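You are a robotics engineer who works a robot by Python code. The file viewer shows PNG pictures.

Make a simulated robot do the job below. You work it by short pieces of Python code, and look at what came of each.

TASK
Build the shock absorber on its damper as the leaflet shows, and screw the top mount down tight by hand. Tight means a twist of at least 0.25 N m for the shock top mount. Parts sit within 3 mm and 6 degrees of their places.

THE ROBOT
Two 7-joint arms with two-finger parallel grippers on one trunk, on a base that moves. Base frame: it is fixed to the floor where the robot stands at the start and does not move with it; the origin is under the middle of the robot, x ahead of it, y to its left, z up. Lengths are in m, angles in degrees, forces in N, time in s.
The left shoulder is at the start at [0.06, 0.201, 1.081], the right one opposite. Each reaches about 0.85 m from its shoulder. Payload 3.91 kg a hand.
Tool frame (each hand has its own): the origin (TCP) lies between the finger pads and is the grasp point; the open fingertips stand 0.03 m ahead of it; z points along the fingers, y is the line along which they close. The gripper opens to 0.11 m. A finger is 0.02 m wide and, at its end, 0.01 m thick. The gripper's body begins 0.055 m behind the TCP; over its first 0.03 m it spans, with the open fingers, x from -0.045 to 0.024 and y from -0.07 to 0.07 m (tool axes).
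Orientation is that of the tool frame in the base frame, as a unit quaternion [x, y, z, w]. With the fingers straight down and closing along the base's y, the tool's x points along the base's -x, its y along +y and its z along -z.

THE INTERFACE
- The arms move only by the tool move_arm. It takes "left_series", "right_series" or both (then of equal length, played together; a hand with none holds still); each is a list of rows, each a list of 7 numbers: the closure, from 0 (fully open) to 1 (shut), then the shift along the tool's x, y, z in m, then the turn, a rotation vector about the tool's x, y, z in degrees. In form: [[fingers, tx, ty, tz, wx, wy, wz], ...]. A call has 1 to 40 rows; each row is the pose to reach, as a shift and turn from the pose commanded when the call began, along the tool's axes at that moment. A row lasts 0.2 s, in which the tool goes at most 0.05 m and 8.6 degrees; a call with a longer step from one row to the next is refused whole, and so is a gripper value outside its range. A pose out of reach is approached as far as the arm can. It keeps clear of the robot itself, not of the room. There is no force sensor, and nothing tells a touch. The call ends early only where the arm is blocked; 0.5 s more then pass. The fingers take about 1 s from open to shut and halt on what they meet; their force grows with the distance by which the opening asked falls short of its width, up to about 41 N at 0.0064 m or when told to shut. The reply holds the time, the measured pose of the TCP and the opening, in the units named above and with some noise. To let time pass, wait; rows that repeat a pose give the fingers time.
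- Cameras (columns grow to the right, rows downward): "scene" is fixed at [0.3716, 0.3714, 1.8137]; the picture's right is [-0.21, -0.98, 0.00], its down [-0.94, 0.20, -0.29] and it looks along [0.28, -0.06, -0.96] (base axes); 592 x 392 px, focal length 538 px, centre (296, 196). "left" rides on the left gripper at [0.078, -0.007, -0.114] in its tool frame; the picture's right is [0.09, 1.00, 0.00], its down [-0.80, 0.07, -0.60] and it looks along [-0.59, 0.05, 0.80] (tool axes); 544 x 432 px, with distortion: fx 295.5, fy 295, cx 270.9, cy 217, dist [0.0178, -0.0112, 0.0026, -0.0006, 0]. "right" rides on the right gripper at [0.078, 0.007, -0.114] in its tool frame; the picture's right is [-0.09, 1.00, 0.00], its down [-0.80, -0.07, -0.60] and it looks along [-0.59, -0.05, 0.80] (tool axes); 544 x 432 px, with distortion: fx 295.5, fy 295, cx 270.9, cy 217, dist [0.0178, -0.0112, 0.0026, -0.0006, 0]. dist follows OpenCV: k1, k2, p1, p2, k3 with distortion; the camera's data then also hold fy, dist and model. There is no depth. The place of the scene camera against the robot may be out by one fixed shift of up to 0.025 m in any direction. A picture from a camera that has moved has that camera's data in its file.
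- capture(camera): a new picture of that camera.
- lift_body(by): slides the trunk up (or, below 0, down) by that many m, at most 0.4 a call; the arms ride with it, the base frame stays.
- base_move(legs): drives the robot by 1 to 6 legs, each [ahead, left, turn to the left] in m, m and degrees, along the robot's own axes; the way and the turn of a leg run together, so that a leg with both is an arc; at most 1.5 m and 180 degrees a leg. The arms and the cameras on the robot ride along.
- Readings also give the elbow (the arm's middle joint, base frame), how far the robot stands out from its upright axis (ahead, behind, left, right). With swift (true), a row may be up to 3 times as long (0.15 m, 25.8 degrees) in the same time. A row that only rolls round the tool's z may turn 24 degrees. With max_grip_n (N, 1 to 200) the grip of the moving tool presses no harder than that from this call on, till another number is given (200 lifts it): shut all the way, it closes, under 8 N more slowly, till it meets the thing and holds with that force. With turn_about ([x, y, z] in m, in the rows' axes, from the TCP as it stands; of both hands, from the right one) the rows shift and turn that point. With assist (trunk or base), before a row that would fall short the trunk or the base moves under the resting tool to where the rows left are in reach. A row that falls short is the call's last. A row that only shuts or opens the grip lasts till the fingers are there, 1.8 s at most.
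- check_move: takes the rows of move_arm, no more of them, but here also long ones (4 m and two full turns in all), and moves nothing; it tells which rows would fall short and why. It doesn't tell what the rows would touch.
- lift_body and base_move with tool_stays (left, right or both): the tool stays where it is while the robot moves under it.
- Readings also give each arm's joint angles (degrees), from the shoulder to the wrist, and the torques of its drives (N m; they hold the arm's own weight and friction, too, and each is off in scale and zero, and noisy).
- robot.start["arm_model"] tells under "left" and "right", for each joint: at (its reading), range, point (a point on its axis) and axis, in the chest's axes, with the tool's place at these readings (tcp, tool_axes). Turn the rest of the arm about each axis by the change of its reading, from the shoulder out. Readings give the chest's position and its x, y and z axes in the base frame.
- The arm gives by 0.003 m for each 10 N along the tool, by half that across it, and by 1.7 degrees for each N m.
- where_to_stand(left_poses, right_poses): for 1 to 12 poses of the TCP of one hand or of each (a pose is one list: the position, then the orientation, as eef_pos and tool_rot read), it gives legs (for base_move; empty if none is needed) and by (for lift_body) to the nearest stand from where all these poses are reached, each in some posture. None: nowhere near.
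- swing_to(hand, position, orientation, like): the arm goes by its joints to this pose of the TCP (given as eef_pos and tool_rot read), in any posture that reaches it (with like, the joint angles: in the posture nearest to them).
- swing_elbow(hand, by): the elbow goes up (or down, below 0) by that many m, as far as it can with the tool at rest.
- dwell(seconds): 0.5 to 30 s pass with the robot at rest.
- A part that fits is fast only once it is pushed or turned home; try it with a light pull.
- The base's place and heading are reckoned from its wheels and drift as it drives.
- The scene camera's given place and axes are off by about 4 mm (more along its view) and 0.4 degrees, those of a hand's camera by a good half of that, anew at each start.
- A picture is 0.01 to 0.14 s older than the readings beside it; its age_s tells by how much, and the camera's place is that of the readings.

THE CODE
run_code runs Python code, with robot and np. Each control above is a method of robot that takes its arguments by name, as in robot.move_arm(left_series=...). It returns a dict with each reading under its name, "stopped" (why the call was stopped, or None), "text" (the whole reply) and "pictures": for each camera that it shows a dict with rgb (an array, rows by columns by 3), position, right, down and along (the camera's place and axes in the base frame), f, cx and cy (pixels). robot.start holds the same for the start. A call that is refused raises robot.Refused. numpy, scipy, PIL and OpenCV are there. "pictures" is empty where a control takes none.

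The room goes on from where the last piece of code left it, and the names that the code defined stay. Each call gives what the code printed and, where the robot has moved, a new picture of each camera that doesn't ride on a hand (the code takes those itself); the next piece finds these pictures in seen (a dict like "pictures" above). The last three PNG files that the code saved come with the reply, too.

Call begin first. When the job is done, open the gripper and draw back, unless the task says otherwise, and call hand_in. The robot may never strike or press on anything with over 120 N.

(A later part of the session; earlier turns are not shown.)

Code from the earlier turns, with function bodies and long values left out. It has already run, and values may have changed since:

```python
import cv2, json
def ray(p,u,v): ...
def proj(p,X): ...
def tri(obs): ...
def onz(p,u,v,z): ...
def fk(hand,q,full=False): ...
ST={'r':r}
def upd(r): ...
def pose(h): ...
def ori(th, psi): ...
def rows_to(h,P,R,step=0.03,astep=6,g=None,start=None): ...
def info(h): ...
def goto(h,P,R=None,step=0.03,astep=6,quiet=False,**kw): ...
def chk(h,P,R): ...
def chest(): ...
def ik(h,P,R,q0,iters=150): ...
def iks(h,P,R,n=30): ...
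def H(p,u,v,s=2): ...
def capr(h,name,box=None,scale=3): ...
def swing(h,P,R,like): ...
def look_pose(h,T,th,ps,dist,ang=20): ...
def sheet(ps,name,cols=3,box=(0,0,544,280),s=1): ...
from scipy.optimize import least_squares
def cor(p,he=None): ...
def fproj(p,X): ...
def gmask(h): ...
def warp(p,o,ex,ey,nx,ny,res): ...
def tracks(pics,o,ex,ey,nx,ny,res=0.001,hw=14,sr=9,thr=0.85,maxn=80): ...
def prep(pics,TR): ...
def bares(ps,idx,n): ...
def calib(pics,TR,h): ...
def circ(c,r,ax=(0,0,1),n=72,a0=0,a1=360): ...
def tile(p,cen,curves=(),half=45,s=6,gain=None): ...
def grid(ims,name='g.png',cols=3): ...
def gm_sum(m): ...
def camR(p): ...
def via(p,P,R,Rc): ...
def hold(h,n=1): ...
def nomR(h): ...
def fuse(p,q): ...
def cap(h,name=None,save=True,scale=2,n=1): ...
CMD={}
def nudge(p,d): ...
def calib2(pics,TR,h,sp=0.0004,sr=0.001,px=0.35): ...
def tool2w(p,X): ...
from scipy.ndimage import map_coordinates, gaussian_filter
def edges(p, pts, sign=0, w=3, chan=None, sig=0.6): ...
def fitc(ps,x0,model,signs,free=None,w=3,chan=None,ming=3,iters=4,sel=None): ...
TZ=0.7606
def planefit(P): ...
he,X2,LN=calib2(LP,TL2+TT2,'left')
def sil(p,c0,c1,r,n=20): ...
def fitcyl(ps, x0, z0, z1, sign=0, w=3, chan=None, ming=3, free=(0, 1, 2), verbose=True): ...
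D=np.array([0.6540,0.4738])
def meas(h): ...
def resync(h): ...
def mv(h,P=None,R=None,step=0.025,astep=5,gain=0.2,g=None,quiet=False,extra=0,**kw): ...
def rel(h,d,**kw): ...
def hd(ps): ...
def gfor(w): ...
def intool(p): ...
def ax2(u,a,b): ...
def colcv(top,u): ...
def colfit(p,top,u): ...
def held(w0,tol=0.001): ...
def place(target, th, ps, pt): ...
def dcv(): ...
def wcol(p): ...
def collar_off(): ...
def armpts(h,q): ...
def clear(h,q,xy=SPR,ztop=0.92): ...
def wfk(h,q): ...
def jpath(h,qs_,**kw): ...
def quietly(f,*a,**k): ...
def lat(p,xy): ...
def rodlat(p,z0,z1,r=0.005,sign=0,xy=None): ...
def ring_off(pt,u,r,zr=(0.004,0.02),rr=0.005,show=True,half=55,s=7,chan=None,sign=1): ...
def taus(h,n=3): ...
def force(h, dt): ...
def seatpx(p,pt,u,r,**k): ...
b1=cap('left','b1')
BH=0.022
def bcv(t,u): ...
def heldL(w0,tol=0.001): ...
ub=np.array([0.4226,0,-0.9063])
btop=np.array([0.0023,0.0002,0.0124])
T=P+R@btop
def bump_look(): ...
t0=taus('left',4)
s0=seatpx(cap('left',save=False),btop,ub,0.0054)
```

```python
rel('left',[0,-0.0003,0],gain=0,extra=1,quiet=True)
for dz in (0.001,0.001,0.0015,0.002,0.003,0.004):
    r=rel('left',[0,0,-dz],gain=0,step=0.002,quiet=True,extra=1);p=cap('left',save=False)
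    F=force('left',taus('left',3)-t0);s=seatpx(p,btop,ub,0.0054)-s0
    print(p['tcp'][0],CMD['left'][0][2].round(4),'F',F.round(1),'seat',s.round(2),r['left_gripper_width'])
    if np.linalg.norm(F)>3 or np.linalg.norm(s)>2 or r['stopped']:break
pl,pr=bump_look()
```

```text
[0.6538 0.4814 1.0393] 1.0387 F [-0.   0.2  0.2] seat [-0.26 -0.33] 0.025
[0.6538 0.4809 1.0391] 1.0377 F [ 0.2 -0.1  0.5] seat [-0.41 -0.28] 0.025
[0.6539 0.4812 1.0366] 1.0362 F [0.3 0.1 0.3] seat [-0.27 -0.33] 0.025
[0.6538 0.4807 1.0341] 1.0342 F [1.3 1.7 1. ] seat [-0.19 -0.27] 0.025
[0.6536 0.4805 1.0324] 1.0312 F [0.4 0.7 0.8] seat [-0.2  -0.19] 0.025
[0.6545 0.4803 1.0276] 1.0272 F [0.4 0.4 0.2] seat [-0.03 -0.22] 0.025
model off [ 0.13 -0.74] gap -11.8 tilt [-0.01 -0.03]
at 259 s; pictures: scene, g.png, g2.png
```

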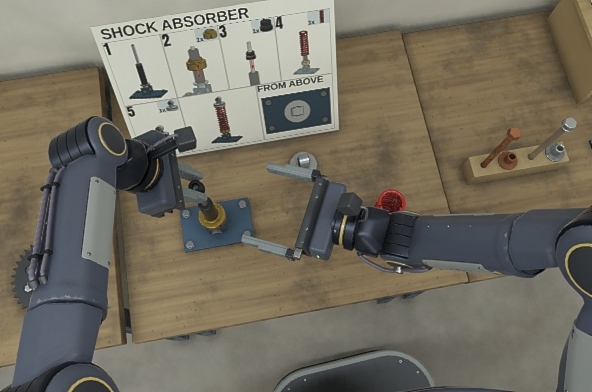

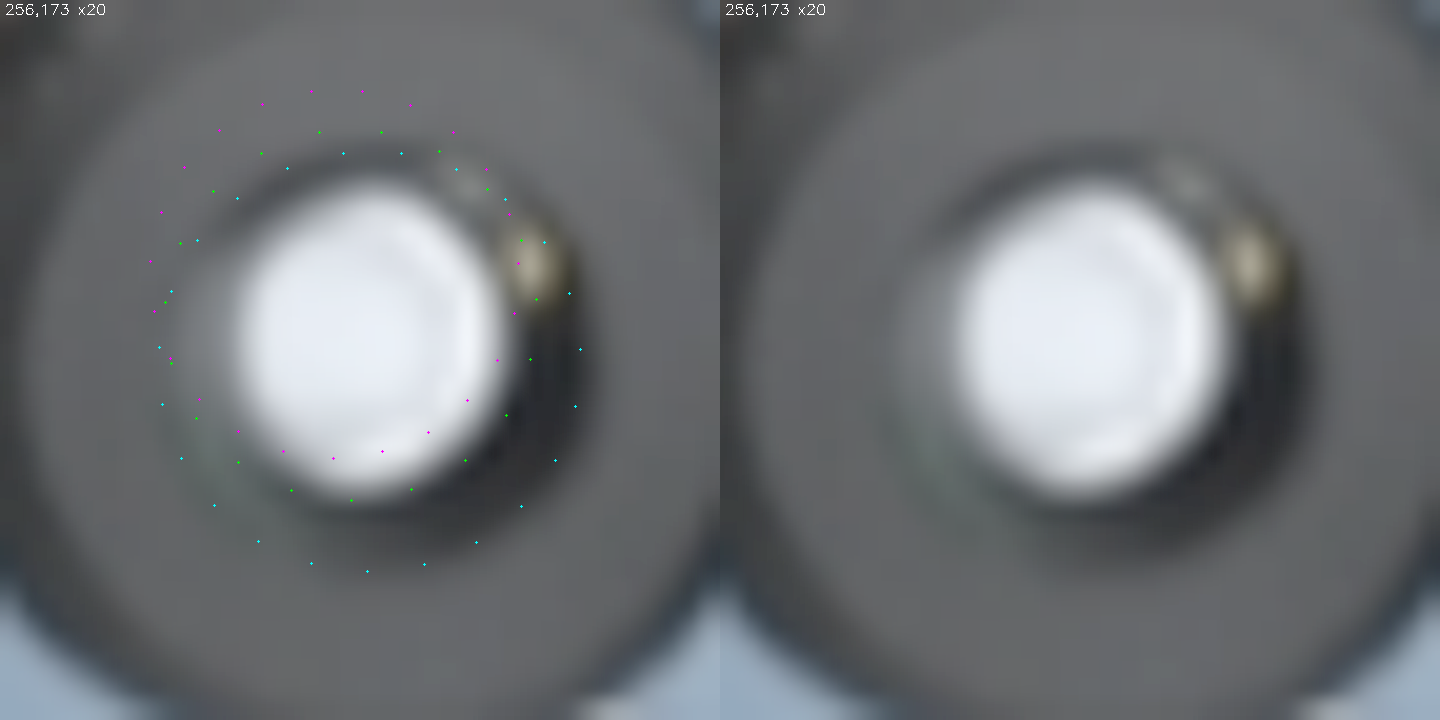

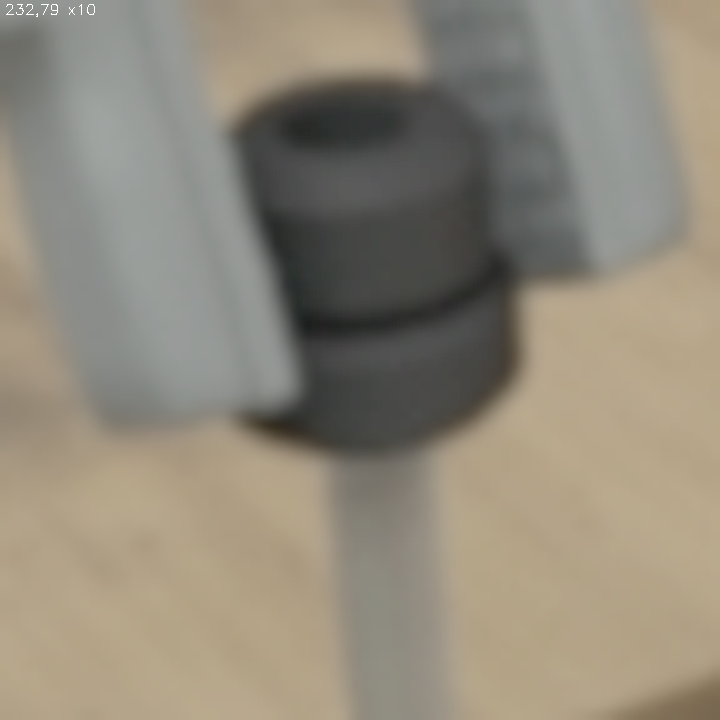

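```python
adj=np.array([0,0.0002])
for dz in [0.008]*9+[0.003,0.002,0.0015,0.0015,0.001,0.001,0.001]:
    r=rel('left',[*adj,-dz],gain=0,step=0.003,quiet=True,extra=1);p=cap('left',save=False)
    t=taus('left',3);F=force('left',t-t0)
    print(p['tcp'][0],CMD['left'][0][2].round(4),'F',F.round(1),r['left_gripper_width'])
    adj=np.where(abs(F[:2])>1.2,F[:2]*0.00012,0)
    if np.linalg.norm(F)>6 or F[2]>3 or r['stopped']:break
    if dz>0.005 and np.linalg.norm(F)<1.2: t0=0.5*(t0+t)
pr=cap('right',save=False,n=2)
grid([tile(pr,[*D,0.96],[circ([*D,0.9165],0.0125,n=30)],half=(70,90),s=5,gain=0.7)],cols=1)
```

```text
[0.654  0.4807 1.0187] 1.0192 F [0.2 0.4 0.2] 0.025
[0.6535 0.481  1.0112] 1.0112 F [ 0.1 -0.6  0.1] 0.025
[0.654  0.4809 1.0029] 1.0032 F [0.  0.3 0.2] 0.025
[0.6545 0.4811 0.9947] 0.9952 F [-0.3  0.6  0.2] 0.025
[0.654  0.4808 0.9871] 0.9872 F [0.2 0.1 0. ] 0.025
[0.6538 0.4807 0.9793] 0.9792 F [1.2 2.4 1. ] 0.025
[0.6543 0.4811 0.971 ] 0.9712 F [0.5 0.4 0.3] 0.025
[0.6543 0.4813 0.9628] 0.9632 F [-0.2 -0.6 -0.1] 0.025
[0.6538 0.4809 0.9549] 0.9552 F [ 1.   0.1 -1.1] 0.025
[0.6544 0.4812 0.9525] 0.9522 F [ 0.6 -1.2  0.8] 0.025
[0.6535 0.4808 0.9503] 0.9502 F [ 0.6 -0.5  1.9] 0.025
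[0.6536 0.4807 0.9502] 0.9487 F [ 0.2 -0.1  4.6] 0.025
at 282 s; pictures: scene, g.png
```

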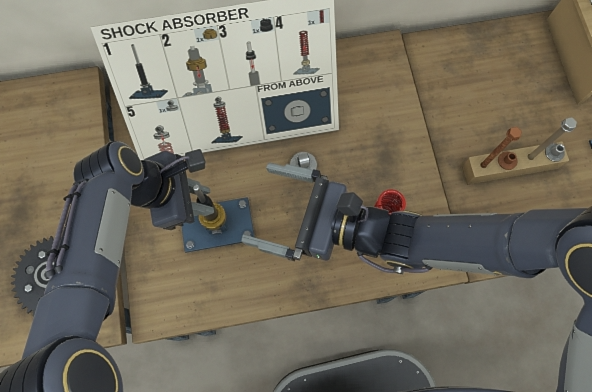

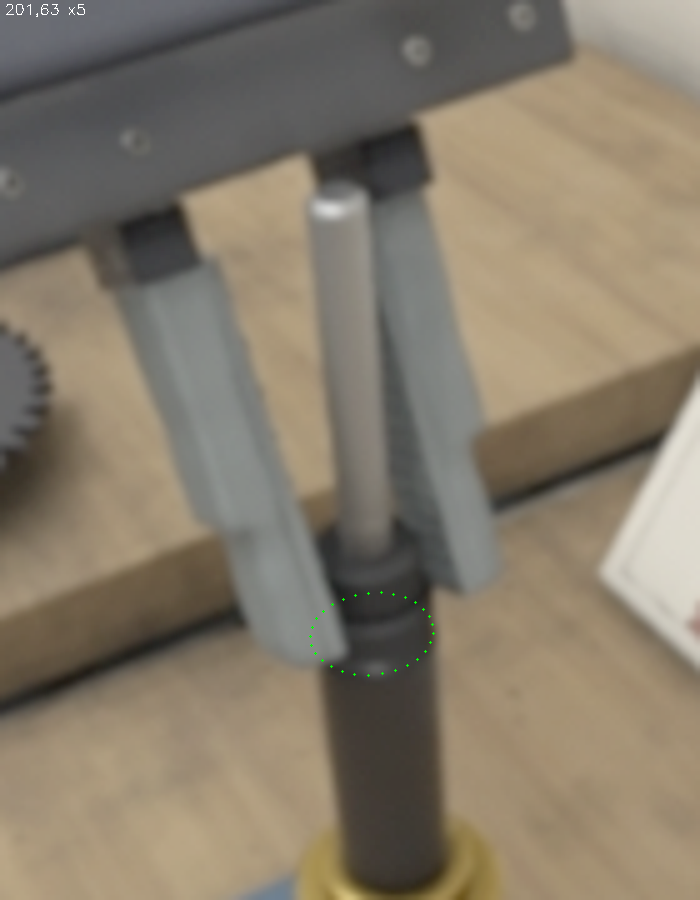

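```python
rel('left',[0,0,0.002],gain=0,quiet=True)
mv('left',g=gfor(0.06),extra=3,gain=0)
rel('left',[0,0.03,0.02],step=0.008)
mv('left',[0.60,0.58,1.06],ori(55,-60),g=0.0)
mv('left',[0.535,0.575,0.99],ori(72,-40))
pr=cap('right',save=False,n=2);pl=cap('left','h1',save=False,n=2)
cv=[circ([*D,0.918],0.0125,n=30),circ([*D,0.94],0.0055,n=20)]
grid([tile(q,[*D,0.93],cv,half=(45,45),s=7,gain=0.6) for q in(pr,pl)],cols=2)
S=np.array([0.583,0.155])
sv=[LN[0],LN[1],LN[4],LN[5],LN[6],b1]
print(onz(cor(b1),382.5,79,0.918))
x=fitc(sv,[*onz(cor(b1),382.5,79,0.918),0.025],lambda x:[circ(x[:3],x[3],n=60)],[-1],w=3,chan=[1,-1,0],ming=8)
cv=[circ(x[:3],0.025,n=50),circ(x[:3],0.018,n=40),circ([*x[:2],TZ+0.003],0.025,n=50)]
grid([tile(q,[*x[:2],0.85],cv,half=(80,80),s=4) for q in(LN[4],LN[6],b1,LN[5])],'g2.png',cols=2)
```

```text
l t 283.6 at [0.654  0.4812 0.9505] err mm [-0.4 -0.8 -0.2] deg [-0.03  0.04  0.04] w 0.0604 q [16, 44, 11, 76, -3, 61, 83] tau [-5.92, -17.11, 3.86, -3.37, 0.46, 0.1, 0.08] 
l t 285.0 at [0.6538 0.5109 0.9703] err mm [-0.7 -1.  -0.4] deg [-0.05  0.04  0.04] w 0.0604 q [19, 42, 11, 73, -3, 66, 80] tau [-5.91, -17.36, 3.7, -3.91, 0.43, 0.19, 0.08] 
l t 287.3 at [0.5991 0.5786 1.0603] err mm [-0.9 -1.4  0.3] deg [ 0.03 -0.06  0.28] w 0.1101 q [48, 25, 22, 90, 33, 62, 72] tau [-3.6, -15.0, 3.85, -3.92, 0.82, 0.42, 0.09] 
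l t 288.8 at [0.5347 0.5759 0.9898] err mm [-0.3  0.9 -0.2] deg [0.   0.17 0.24] w 0.1101 q [70, 27, 29, 118, 70, 49, 30] tau [-3.34, -12.64, 3.73, -1.38, 0.32, 0.99, 0.14] 
[0.5862 0.1574 0.918 ]
fit [0.58523, 0.15694, 0.91736, 0.02416] n 290 med 0.21
at 289 s; pictures: scene, g.png, g2.png
```

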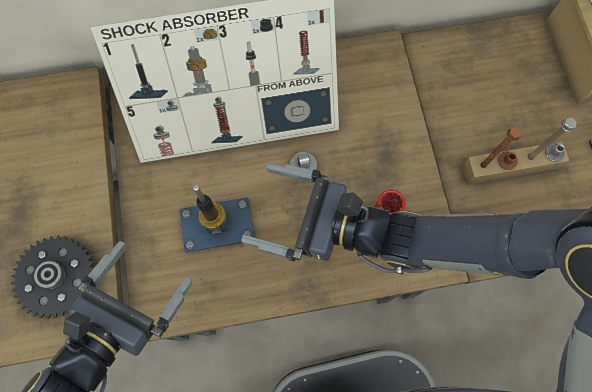

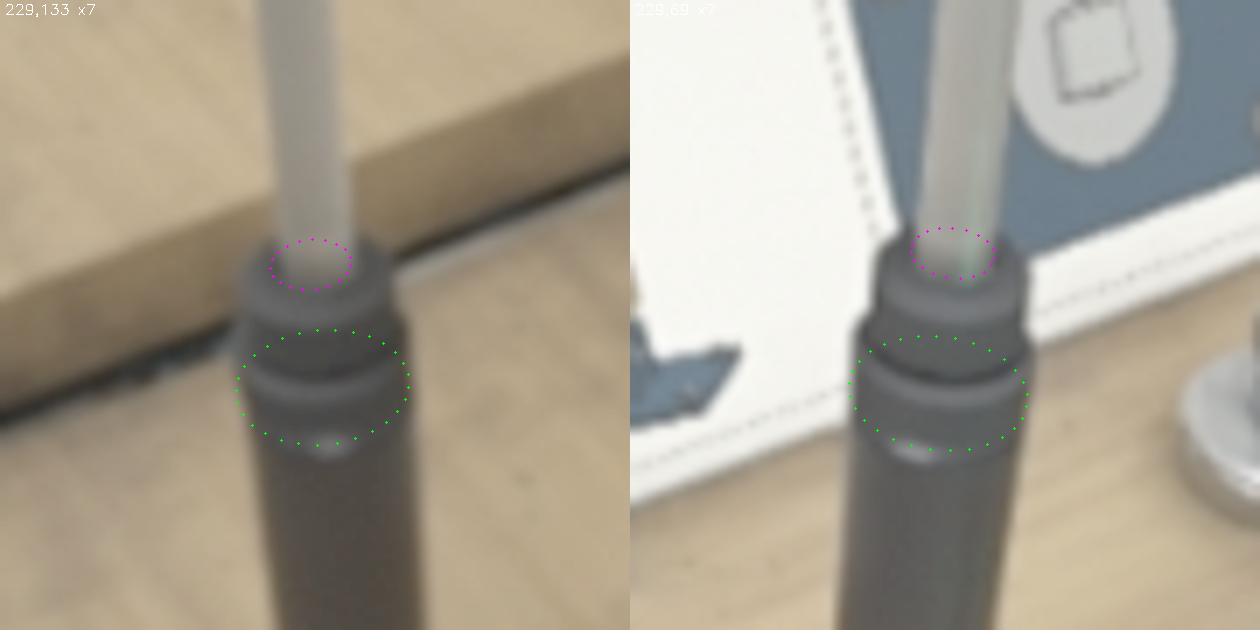

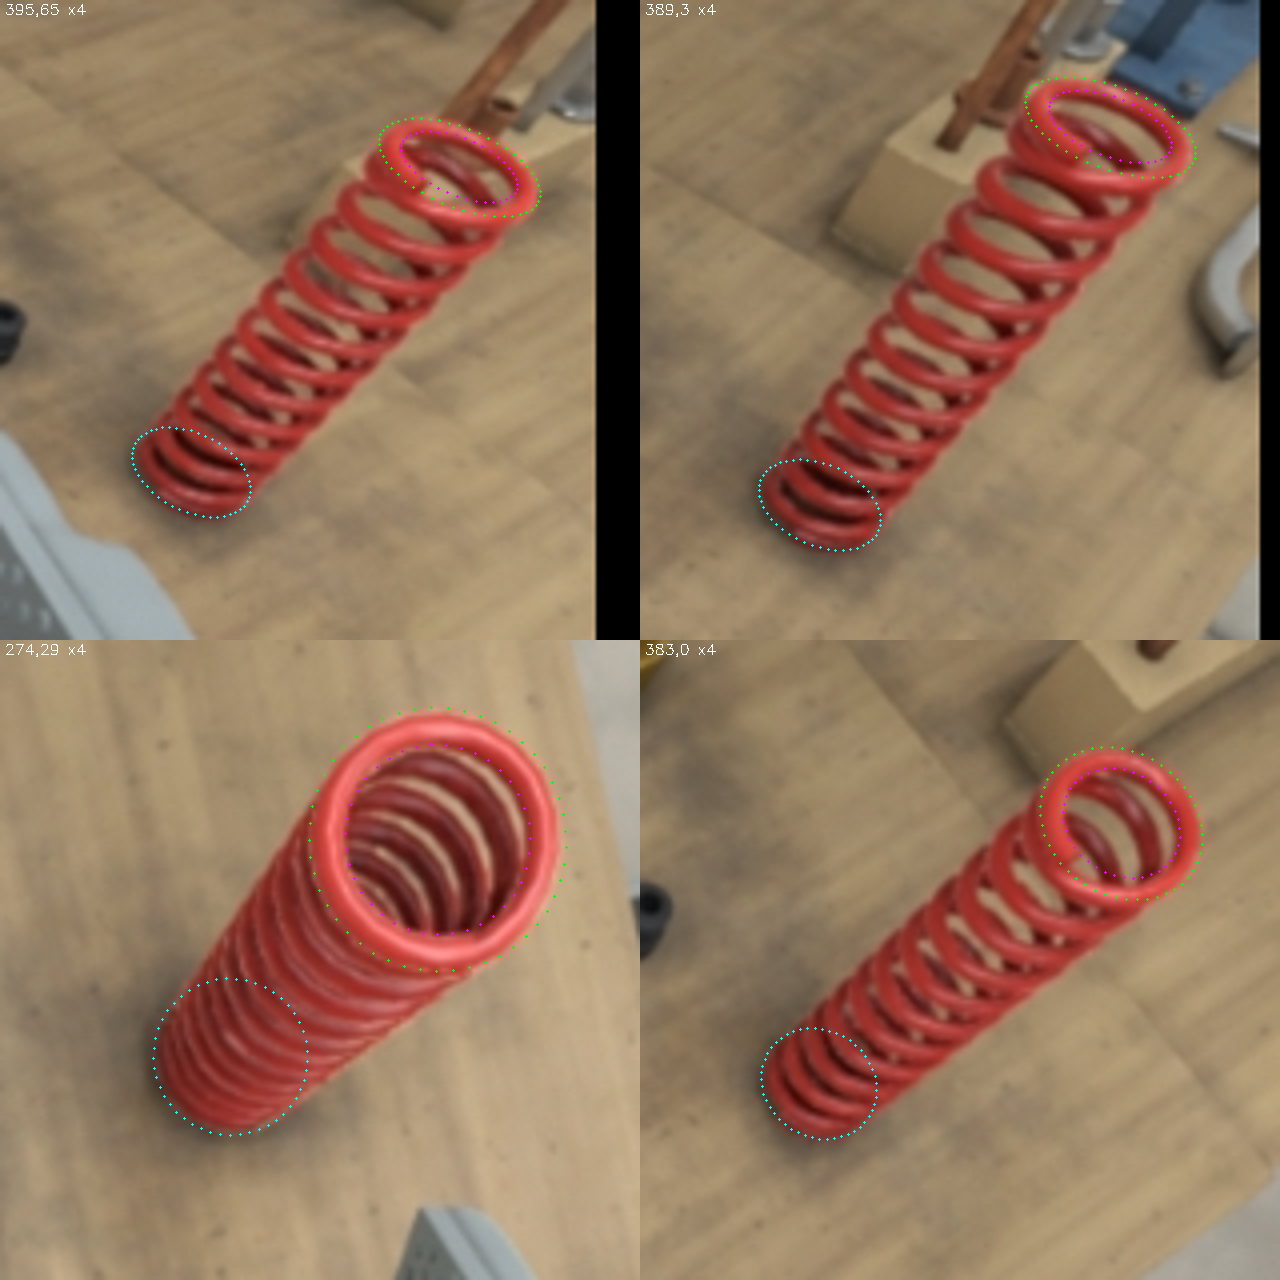

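```python
S=np.array([0.5852,0.1569]);SH=0.16
Rg=ori(65,65);Pg=np.r_[S,TZ+0.115]-0.004*hd(65)
print(chk('right',Pg+[0,0,0.12]-0.03*hd(65),Rg))
mv('right',Pg+[0,0,0.14]-0.04*hd(65),Rg,gain=0.3)
mv('right',Pg+[0,0,0.075]-0.02*hd(65),Rg,gain=0.3,step=0.015,extra=1)
s1=cap('right','s1',n=2);print(ST['r']['right_elbow'])
x=fitc([s1],[*S,0.9174,0.024],lambda x:[circ(x[:3],x[3],n=60)],[-1],w=3,chan=[1,-1,0],ming=8,free=[0,1,3])
```

```text
every row is in reach
r t 292.0 at [0.5669 0.1175 1.0154] err mm [ 0.3  0.4 -0.2] deg [0.02 0.11 0.18] w 0.1103 q [0, 27, -18, 116, 76, 55, 37] tau [-1.17, -9.4, 2.37, -3.41, 0.69, 0.51, 0.01] 
r t 293.4 at [0.5753 0.1361 0.9495] err mm [ 0.3  1.  -1.1] deg [0.03 0.08 0.24] w 0.1103 q [3, 39, -16, 116, 86, 55, 24] tau [-1.45, -11.88, 2.48, -2.14, 0.48, 0.6, 0.01] 
[0.372, -0.0532, 1.3277]
fit [0.58498, 0.15593, 0.9174, 0.02468] n 43 med 0.225
at 293 s; pictures: scene, s1.png
```

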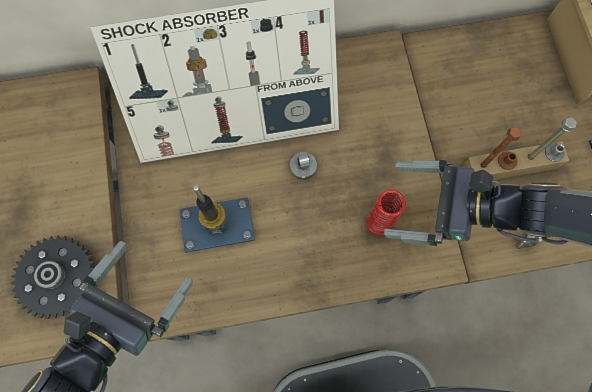

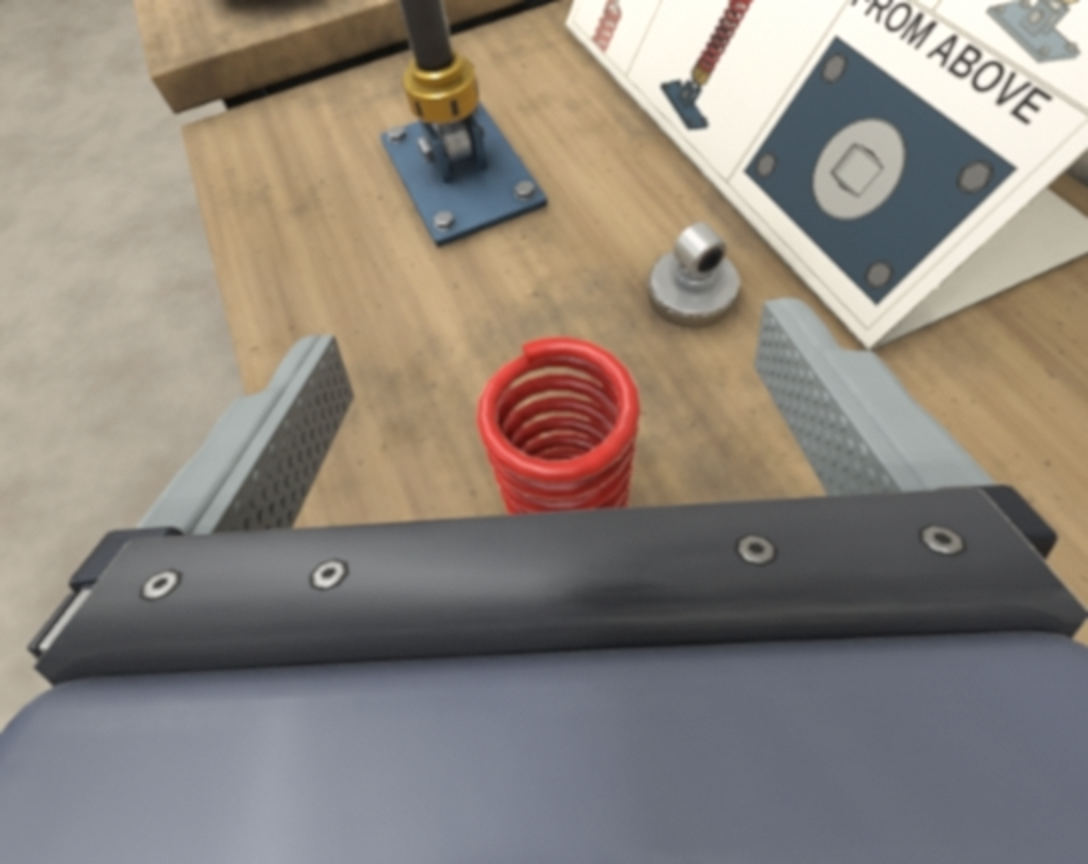

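```python
mv('right',Pg+[0,0,0.03],Rg,gain=0.3,step=0.012)
mv('right',Pg,Rg,gain=0.3,step=0.008,extra=1,g=gfor(0.075))
s2=cap('right','s2',n=2)
x=fitc([s2],[*S,0.9174,0.024],lambda x:[circ(x[:3],x[3],n=60)],[-1],w=5,chan=[1,-1,0],ming=8,free=[0,1,3])
print('in tool',s2['tcp'][1].T@(x[:3]-s2['tcp'][0]), s2['tcp'][1].T@(np.r_[S,0.9174]-s2['tcp'][0]))
```

```text
r t 294.9 at [0.5833 0.1517 0.9072] err mm [-0.2 -1.6  1.6] deg [0.04 0.11 0.17] w 0.1103 q [4, 47, -14, 113, 92, 54, 17] tau [-2.14, -12.42, 2.48, -1.4, 0.28, 0.65, 0.07] 
r t 296.3 at [0.5834 0.154  0.8769] err mm [-0.1  0.7  1.3] deg [-0.08 -0.09 -0.22] w 0.0762 q [6, 52, -13, 112, 95, 54, 12] tau [-2.11, -12.52, 2.79, -0.98, 0.34, 0.62, 0.09] 
fit [0.58566, 0.15671, 0.9174, 0.02446] n 35 med 0.38
in tool [ 0.0381  0.0009 -0.0141] [ 0.0381  0.0004 -0.0141]
at 296 s; pictures: scene, s2.png
```

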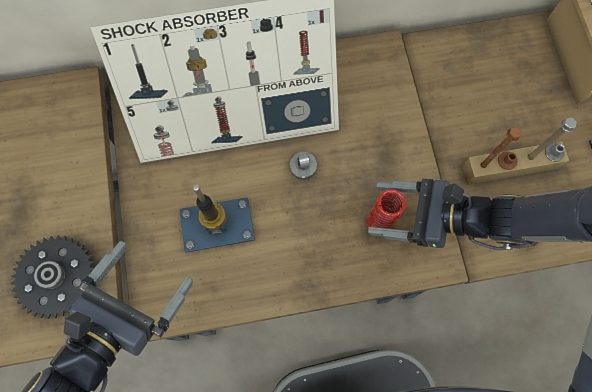

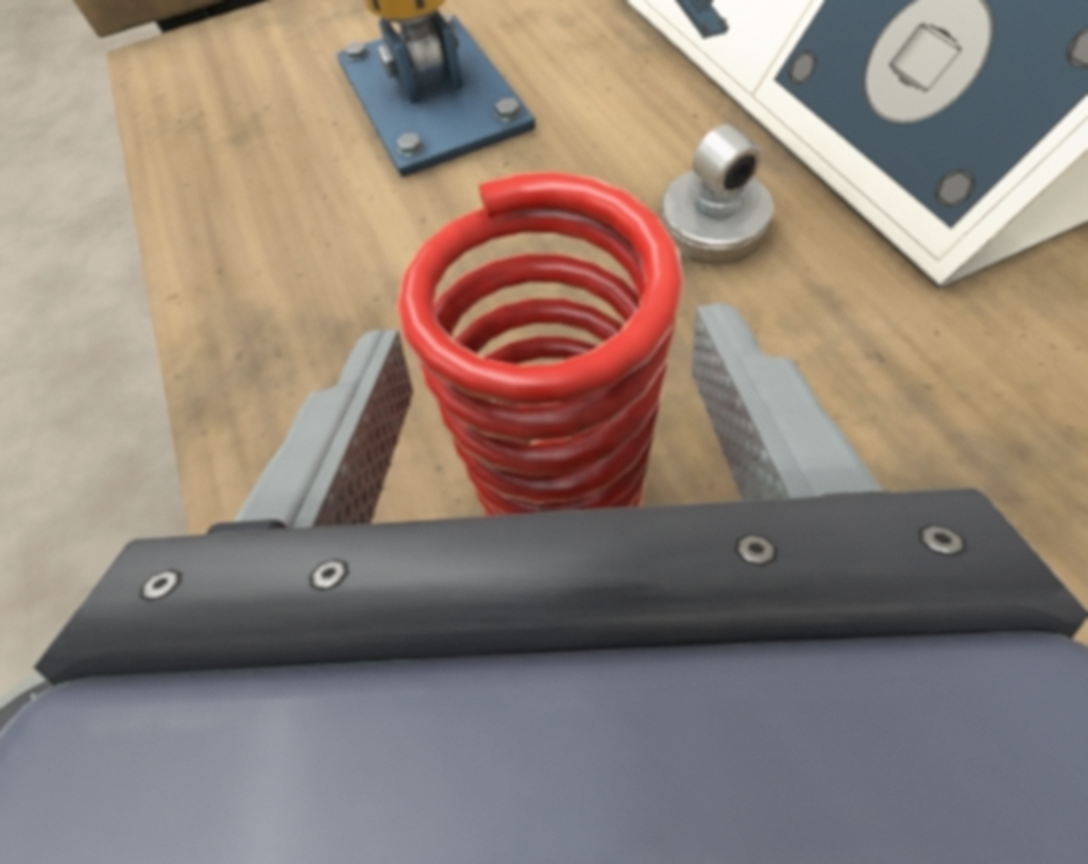

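```python
rel('right',CMD['right'][1]@[0,0.0005,0],gain=0,quiet=True)
mv('right',g=gfor(0.056),extra=2,gain=0)
q0_=cap('right',save=False)
r=mv('right',g=1.0,extra=5,gain=0,max_grip_n=25);ws=r['right_gripper_width']
seq=[q0_,cap('right',save=False)]
Ps,Rs=seq[1]['tcp'];us=Rs.T@[0,0,1];sbot=Rs.T@(np.r_[S,TZ]-Ps);print(us,sbot)
rel('right',[0,0,0.004],step=0.002,gain=0,extra=1)
upd(robot.dwell(seconds=2));seq.append(cap('right',save=False))
rel('right',[0,0,0.01],step=0.005,gain=0,extra=1);seq.append(cap('right',save=False))
def redshift(a,b):
    f=lambda p:np.float32(np.clip(p['rgb'][70:250,190:350,0].astype(float)-1.6*p['rgb'][70:250,190:350,1],0,60))
    W=np.eye(2,3,dtype=np.float32);cv2.findTransformECC(f(a),f(b),W,cv2.MOTION_TRANSLATION);return W[:,2].round(2)
print([redshift(seq[0],q) for q in seq[1:]])
grid([tile(t,[272,165],half=(100,90),s=3) for t in seq],cols=2)
```

```text
r t 299.1 at [0.5837 0.1534 0.8758] err mm [-0.2  0.1 -0.2] deg [-0.03 -0.11 -0.14] w 0.056 q [6, 52, -13, 111, 95, 54, 12] tau [-1.87, -11.89, 2.59, -1.44, 0.14, 0.73, 0.05] 
r t 300.6 at [0.5843 0.1529 0.8763] err mm [ 0.4 -0.4  0.3] deg [ 0.12 -0.14 -0.22] w 0.0492 q [6, 52, -13, 111, 94, 54, 12] tau [-1.71, -11.62, 1.89, -0.62, -0.11, 0.35, 0.0] 
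[ 0.9075  0.0019 -0.4201] [-0.1033 -0.0012  0.0523]
r t 301.7 at [0.584  0.153  0.8799] err mm [ 0.  -0.3 -0.1] deg [-0.02 -0.03 -0.11] w 0.0492 q [6, 52, -13, 112, 94, 54, 13] tau [-2.49, -14.01, 3.09, -1.98, 0.28, 1.19, 0.04] 
r t 304.8 at [0.5838 0.1526 0.8893] err mm [-0.1 -0.7 -0.7] deg [ 0.05 -0.11 -0.11] w 0.0492 q [5, 50, -13, 112, 94, 54, 14] tau [-2.45, -14.04, 3.48, -1.59, 0.31, 1.17, 0.06] 
[array([-2.17, -0.61], dtype=float32), array([-2.22, -0.57], dtype=float32), array([-2.16, -0.62], dtype=float32)]
at 305 s; pictures: scene, g.png
```

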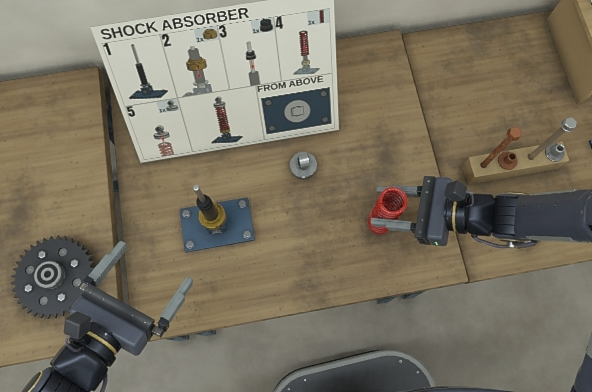

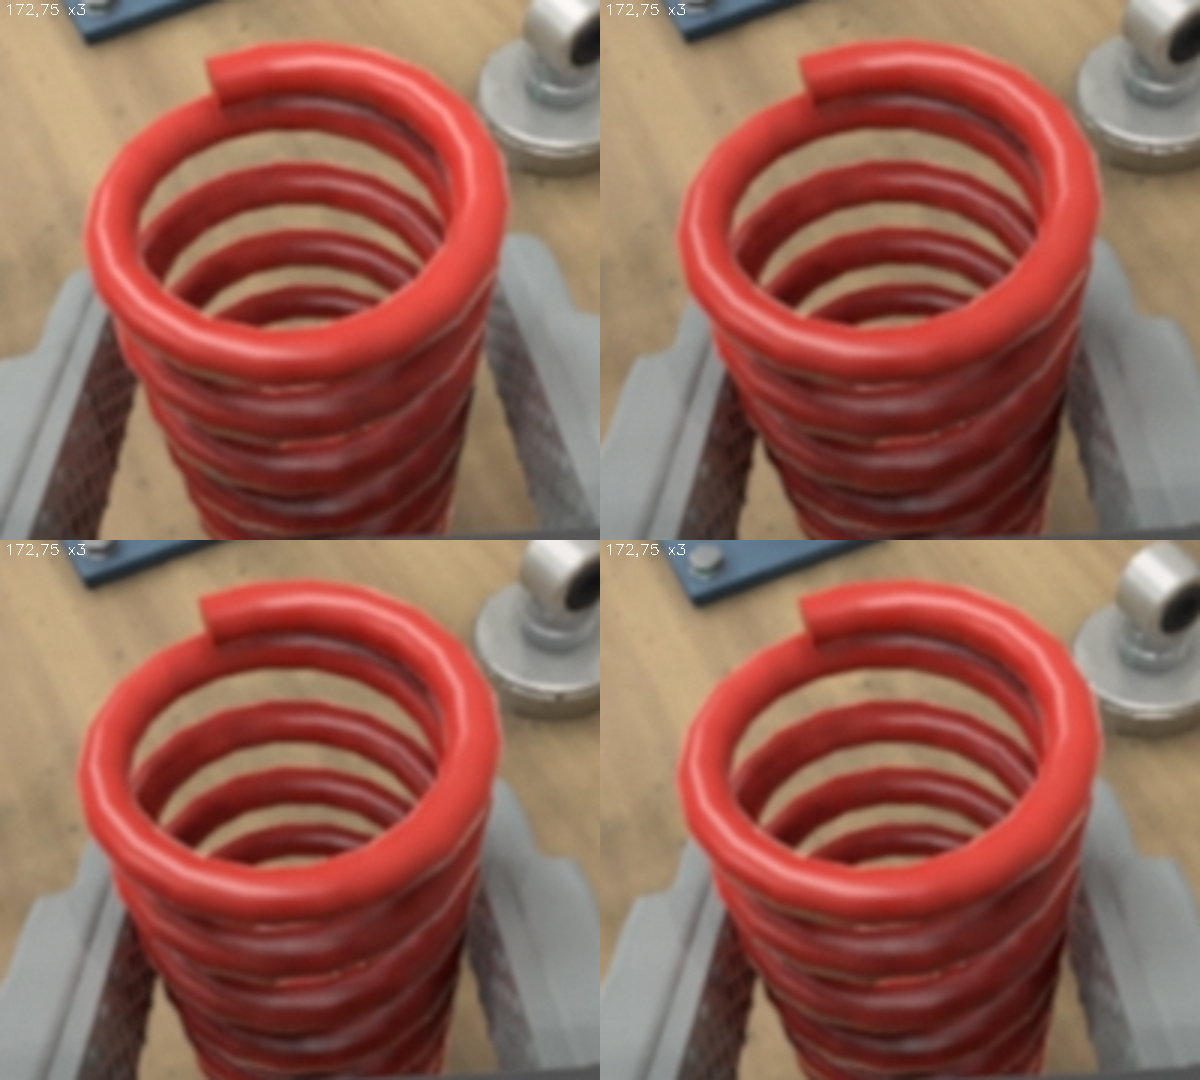

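```python
us=np.array([0.9063,0,-0.4226]);sbot=np.array([-0.1033,0.0,0.0523])
rel('right',[0,0,0.06],step=0.008)
if held(ws): mv('right',[0.60,0.22,1.15],step=0.012)
print(redshift(seq[1],cap('right',save=False)))
if held(ws):
    P,R=place([*D,1.03],65,70,sbot);print(chk('right',P,R));mv('right',P,R,step=0.012,gain=0.4,extra=1)
pr=cap('right',save=False);print(redshift(seq[1],pr))
mv('left',[0.51,0.54,1.10],ori(85,-25),extra=1)
pl=cap('left','s3',n=2)
```

```text
r t 306.8 at [0.5831 0.1535 0.9493] err mm [-0.8  0.2 -0.7] deg [-0.01 -0.02 -0.15] w 0.0492 q [1, 40, -14, 115, 89, 52, 23] tau [-1.7, -12.44, 3.24, -3.12, 0.65, 1.14, 0.03] 
r t 311.2 at [0.5997 0.2181 1.1494] err mm [-0.3 -1.9 -0.6] deg [ 0.06 -0.08 -0.14] w 0.0492 q [-19, 18, -13, 106, 67, 42, 71] tau [-1.28, -9.87, 3.54, -6.91, 1.52, 0.37, 0.01] 
[-0.26  0.13]
every row is in reach
r t 317.0 at [0.6523 0.4697 1.1451] err mm [-0.4 -0.6 -0.7] deg [-0.06  0.2  -0.31] w 0.0492 q [-38, 48, -9, 75, 66, 30, 90] tau [-2.21, -15.94, 2.88, -8.5, 1.11, 0.06, 0.0] 
[-0.34  0.08]
l t 318.6 at [0.5091 0.5396 1.0977] err mm [-0.9 -0.4 -2.3] deg [-0.02  0.21 -0.03] w 0.1101 q [76, 6, 35, 136, 101, 60, 20] tau [-2.13, -8.44, 2.45, -1.68, 0.27, 1.18, 0.09]
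at 319 s; pictures: scene, s3.png
```

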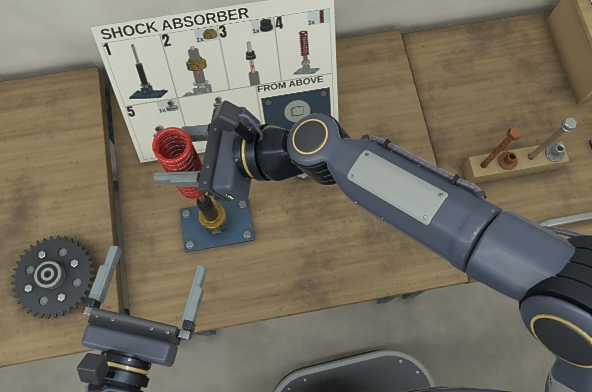

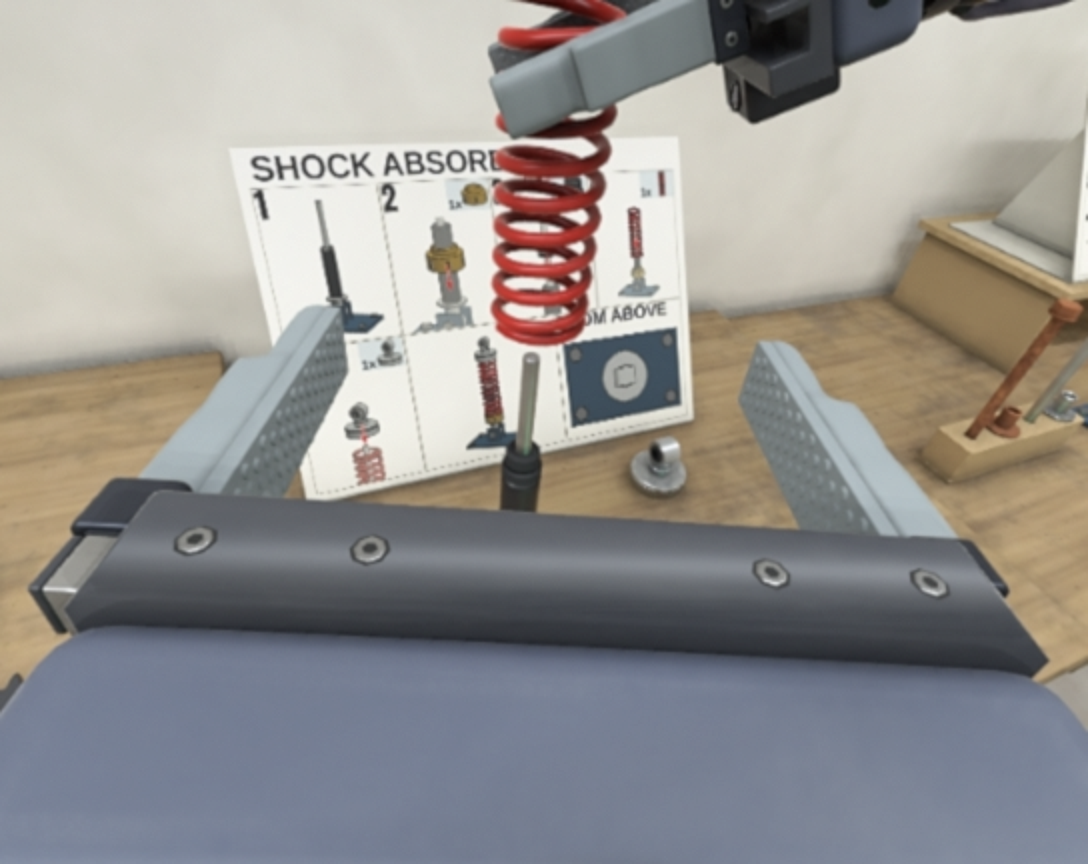

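```python
from scipy.signal import find_peaks
def rect(p,z0,z1,hw=0.04,res=0.0002,xy=None):
    xy=D if xy is None else xy
    l=-lat(p,xy);ls=np.arange(-hw,hw+1e-9,res);zs=np.arange(z1,z0,-res);Lg,Zg=np.meshgrid(ls,zs)
    X=np.c_[xy[0]+l[0]*Lg.ravel(),xy[1]+l[1]*Lg.ravel(),Zg.ravel()];uv=fproj(cor(p),X).astype(np.float32).reshape(*Lg.shape,2)
    return cv2.remap(p['rgb'],uv[...,0],uv[...,1],cv2.INTER_CUBIC),ls,zs,l
def spring_axis(p,z0,z1):
    im,ls,zs,l=rect(p,z0,z1);f=im.astype(float);red=(f[...,0]-0.5*f[...,1]-0.5*f[...,2])/(f.sum(2)/3+40)>0.42
    out=[]
    for s in(-1,1):
        e=np.array([ (s*ls[r]).max() if r.any() else 0 for r in red]);e=gaussian_filter(e,3)
        k,_=find_peaks(e,height=0.021,distance=35);out.append(np.c_[zs[k],s*e[k]])
    A=np.vstack([np.c_[np.ones(len(o)),o[:,0]-z0,np.full(len(o),s)] for o,s in zip(out,(-1,1))]);b=np.r_[out[0][:,1],out[1][:,1]]
    s=least_squares(lambda x:A@x-b,[0,0,0.024],loss='cauchy',f_scale=0.0003)
    return s.x,l,im,len(b),np.median(abs(s.fun))
def show_rect(im,name='g.png'):
    im=im.copy();c=im.shape[1]//2
    for x in(c,c-122,c+122): im[::6,x]=(0,255,0)
    return im
x,l,im,n,e=spring_axis(pl,1.03,1.125);rl=rodlat(pl,0.96,1.0)
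print('right dir',l,'bottom off mm',x[0]*1000,'lean deg',np.degrees(x[1]),'r',x[2],n,e,'rod',l@(rl[:2]-D)*1000)
ima=show_rect(rect(pl,0.96,1.15)[0])
mv('left',[0.56,0.60,1.10],ori(85,-55),quiet=True)
mv('left',[0.62,0.63,1.09],ori(80,-78),extra=1)
pl2=cap('left',save=False,n=2)
x2,l2_,im,n,e=spring_axis(pl2,1.03,1.125);rl=rodlat(pl2,0.96,1.0)
print('right dir',l2_,'bottom off mm',x2[0]*1000,'lean deg',np.degrees(x2[1]),'r',x2[2],n,e,'rod',l2_@(rl[:2]-D)*1000)
grid([ima,show_rect(rect(pl2,0.96,1.15)[0])],cols=2)
P,R=pr['tcp'];print('model bottom',(P+R@sbot-np.r_[D,0])*1000,np.degrees((R@us)[:2]))
```

```text
right dir [-0.4446 -0.8957] bottom off mm 2.8802672845113673 lean deg -0.6804316474335412 r 0.023199941269357625 10 5.9083339223005293e-05 rod 1.293215585427688
l t 321.9 at [0.6195 0.628  1.0905] err mm [-0.5 -2.   0.5] deg [-0.11  0.2  -0.07] w 0.1101 q [53, 46, 30, 60, 36, 96, 69] tau [-4.46, -19.39, 4.93, -2.76, 1.17, 0.35, 0.05] 
right dir [-0.9832 -0.1823] bottom off mm 2.3173780139287277 lean deg 0.10522889014969472 r 0.02420797003402746 14 7.349567291976833e-05 rod -1.4218085418799953
model bottom [  -0.7988   -0.7141 1029.3243] [0.2032 0.0625]
at 322 s; pictures: scene, g.png
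```

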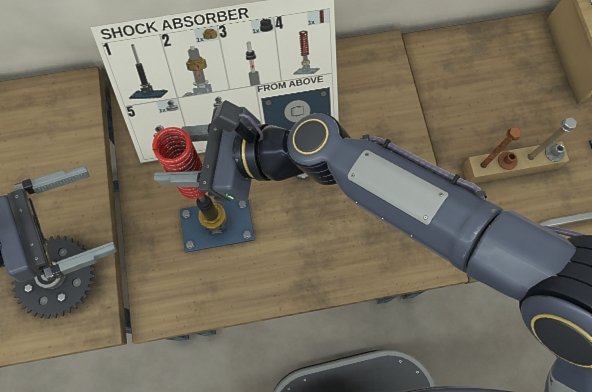

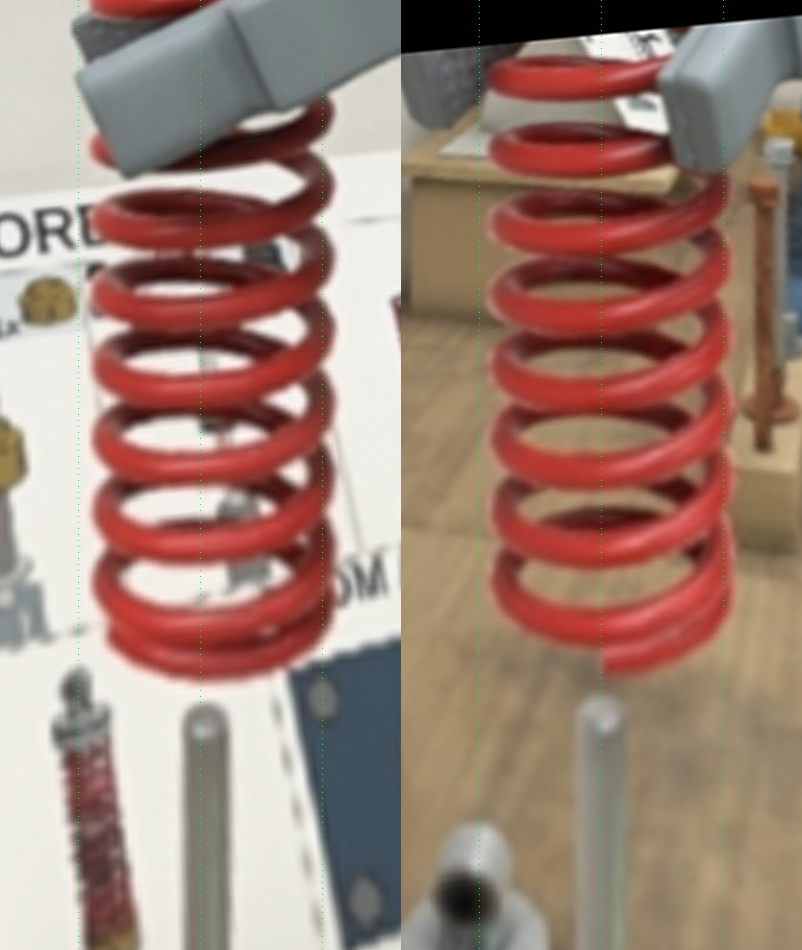

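```python
rel('right',[0.0018,0.0008,0],gain=0,quiet=True)
t0=taus('right')
for dz in [0.03,0.03,0.03,0.03,0.03,0.024]:
    r=rel('right',[0,0,-dz],gain=0,step=0.007,quiet=True,extra=1);p=cap('right',save=False)
    t=taus('right',2);F=force('right',t-t0);t0=t
    P,R=p['tcp'];print((P+R@sbot-np.r_[D,0]).round(4),'F',F.round(1),redshift(seq[1],p),r['right_joint angles'])
    if np.linalg.norm(F)>5 or r['stopped']:break
LV=[([0.60,0.61,0.94],ori(70,-68)),([0.53,0.55,0.92],ori(72,-32))]
def two_views(z0=0.80,z1=0.94,order=(0,1)):
    ims=[None,None];ps=[None,None]
    for i in order:
        mv('left',*LV[i],extra=1,quiet=True);ps[i]=cap('left',save=False,n=2);ims[i]=show_rect(rect(ps[i],z0,z1,res=0.00015)[0]*1)
    return ps
ps=two_views()
def show2(ps,z0=0.80,z1=0.92):
    ims=[]
    for p in ps:
        im=rect(p,z0,z1,hw=0.04,res=0.000125)[0].copy();c=im.shape[1]//2
        for x in(c,c-194,c+194): im[::8,x]=(0,255,0)
        ims.append(im)
    grid(ims,cols=len(ims))
show2(ps)
```

```text
[0.0012 0.0002 0.9998] F [ 1.6  1.5 -0.5] [-0.35 -0.  ] [-36.1, 49.8, -6.4, 77.0, 70.6, 27.9, 82.6]
[ 0.0017 -0.0006  0.9701] F [1.4 0.7 0.2] [-0.37  0.  ] [-32.7, 52.0, -2.4, 78.8, 75.0, 25.4, 74.6]
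[0.0027 0.0001 0.9401] F [ 1.2  0.3 -0.4] [-0.39 -0.03] [-29.4, 54.7, 1.4, 79.8, 79.6, 23.2, 66.3]
[ 0.0018 -0.0015  0.9098] F [ 2.6  2.5 -1.1] [-0.4  -0.08] [-26.7, 57.5, 3.9, 80.9, 85.7, 22.3, 57.0]
[ 0.0018 -0.0007  0.881 ] F [ 1.8  1.2 -0.6] [-0.48 -0.17] [-24.1, 60.8, 6.4, 81.1, 91.2, 21.4, 48.2]
[ 0.0025 -0.0007  0.8567] F [ 1.3  1.  -0.8] [-0.49 -0.28] [-22.5, 63.6, 7.5, 80.9, 95.6, 21.4, 41.6]
at 339 s; pictures: scene, g.png
```

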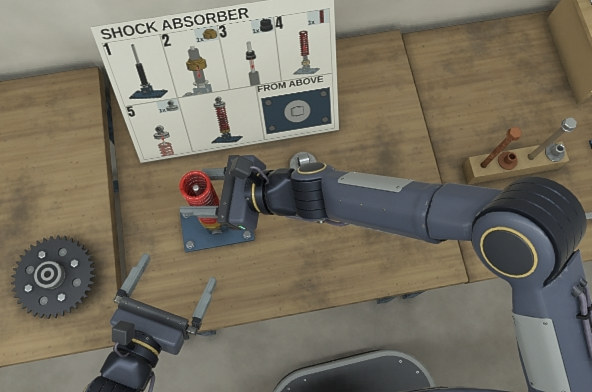

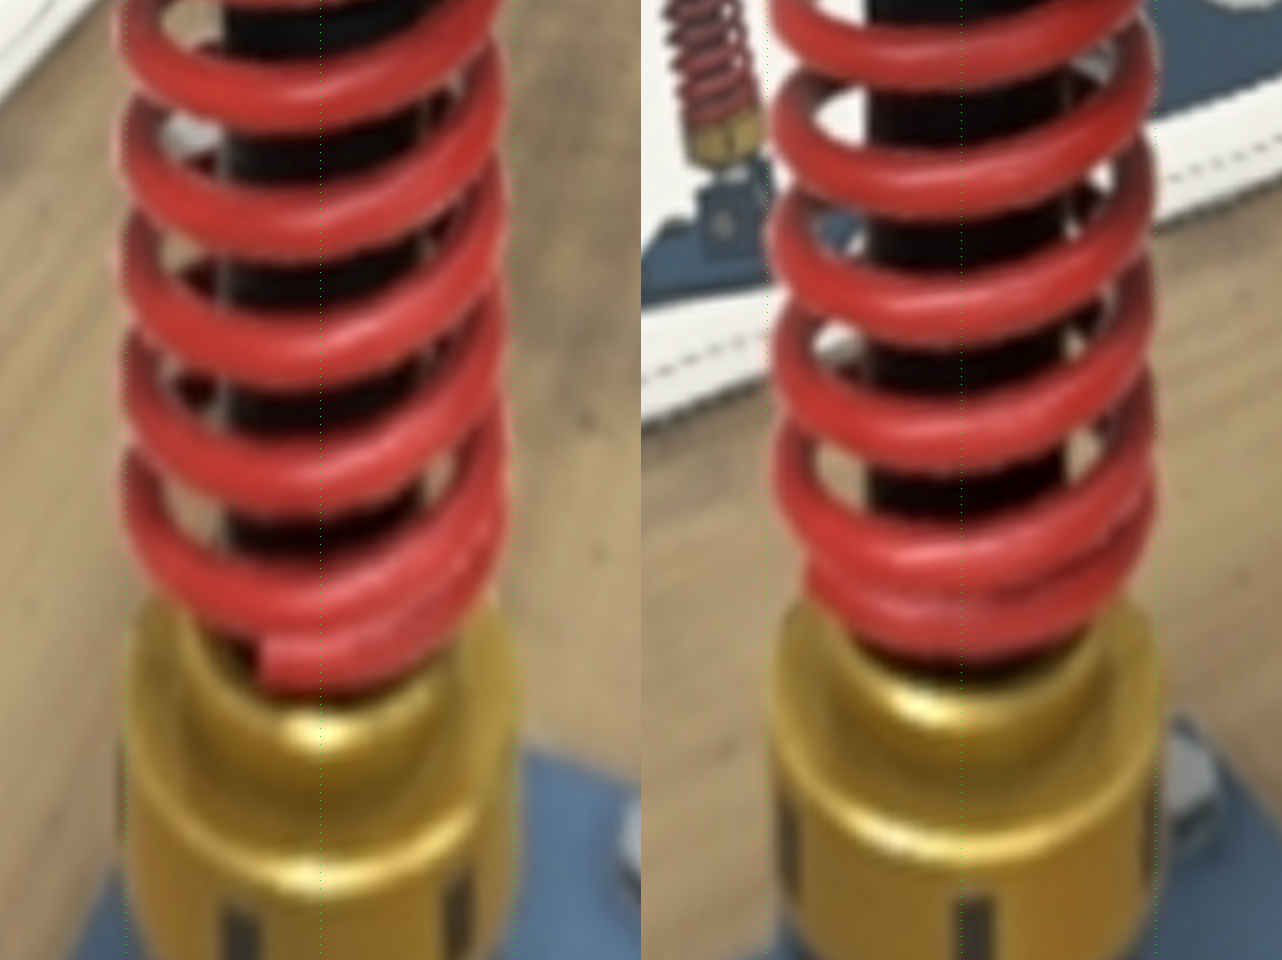

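```python
rel('right',[-0.0016,0.00075,-0.006],gain=0,step=0.003,extra=2)
ps=two_views(order=(1,0));show2(ps)
```

```text
r t 339.6 at [0.6536 0.4713 0.9661] err mm [ 0.8 -0.3  0.6] deg [-0.01  0.14 -0.12] w 0.0492 q [-22, 64, 8, 81, 97, 21, 39] tau [-2.75, -18.05, 5.4, -5.69, 0.44, 0.96, 0.03]
at 342 s; pictures: scene, g.png
```

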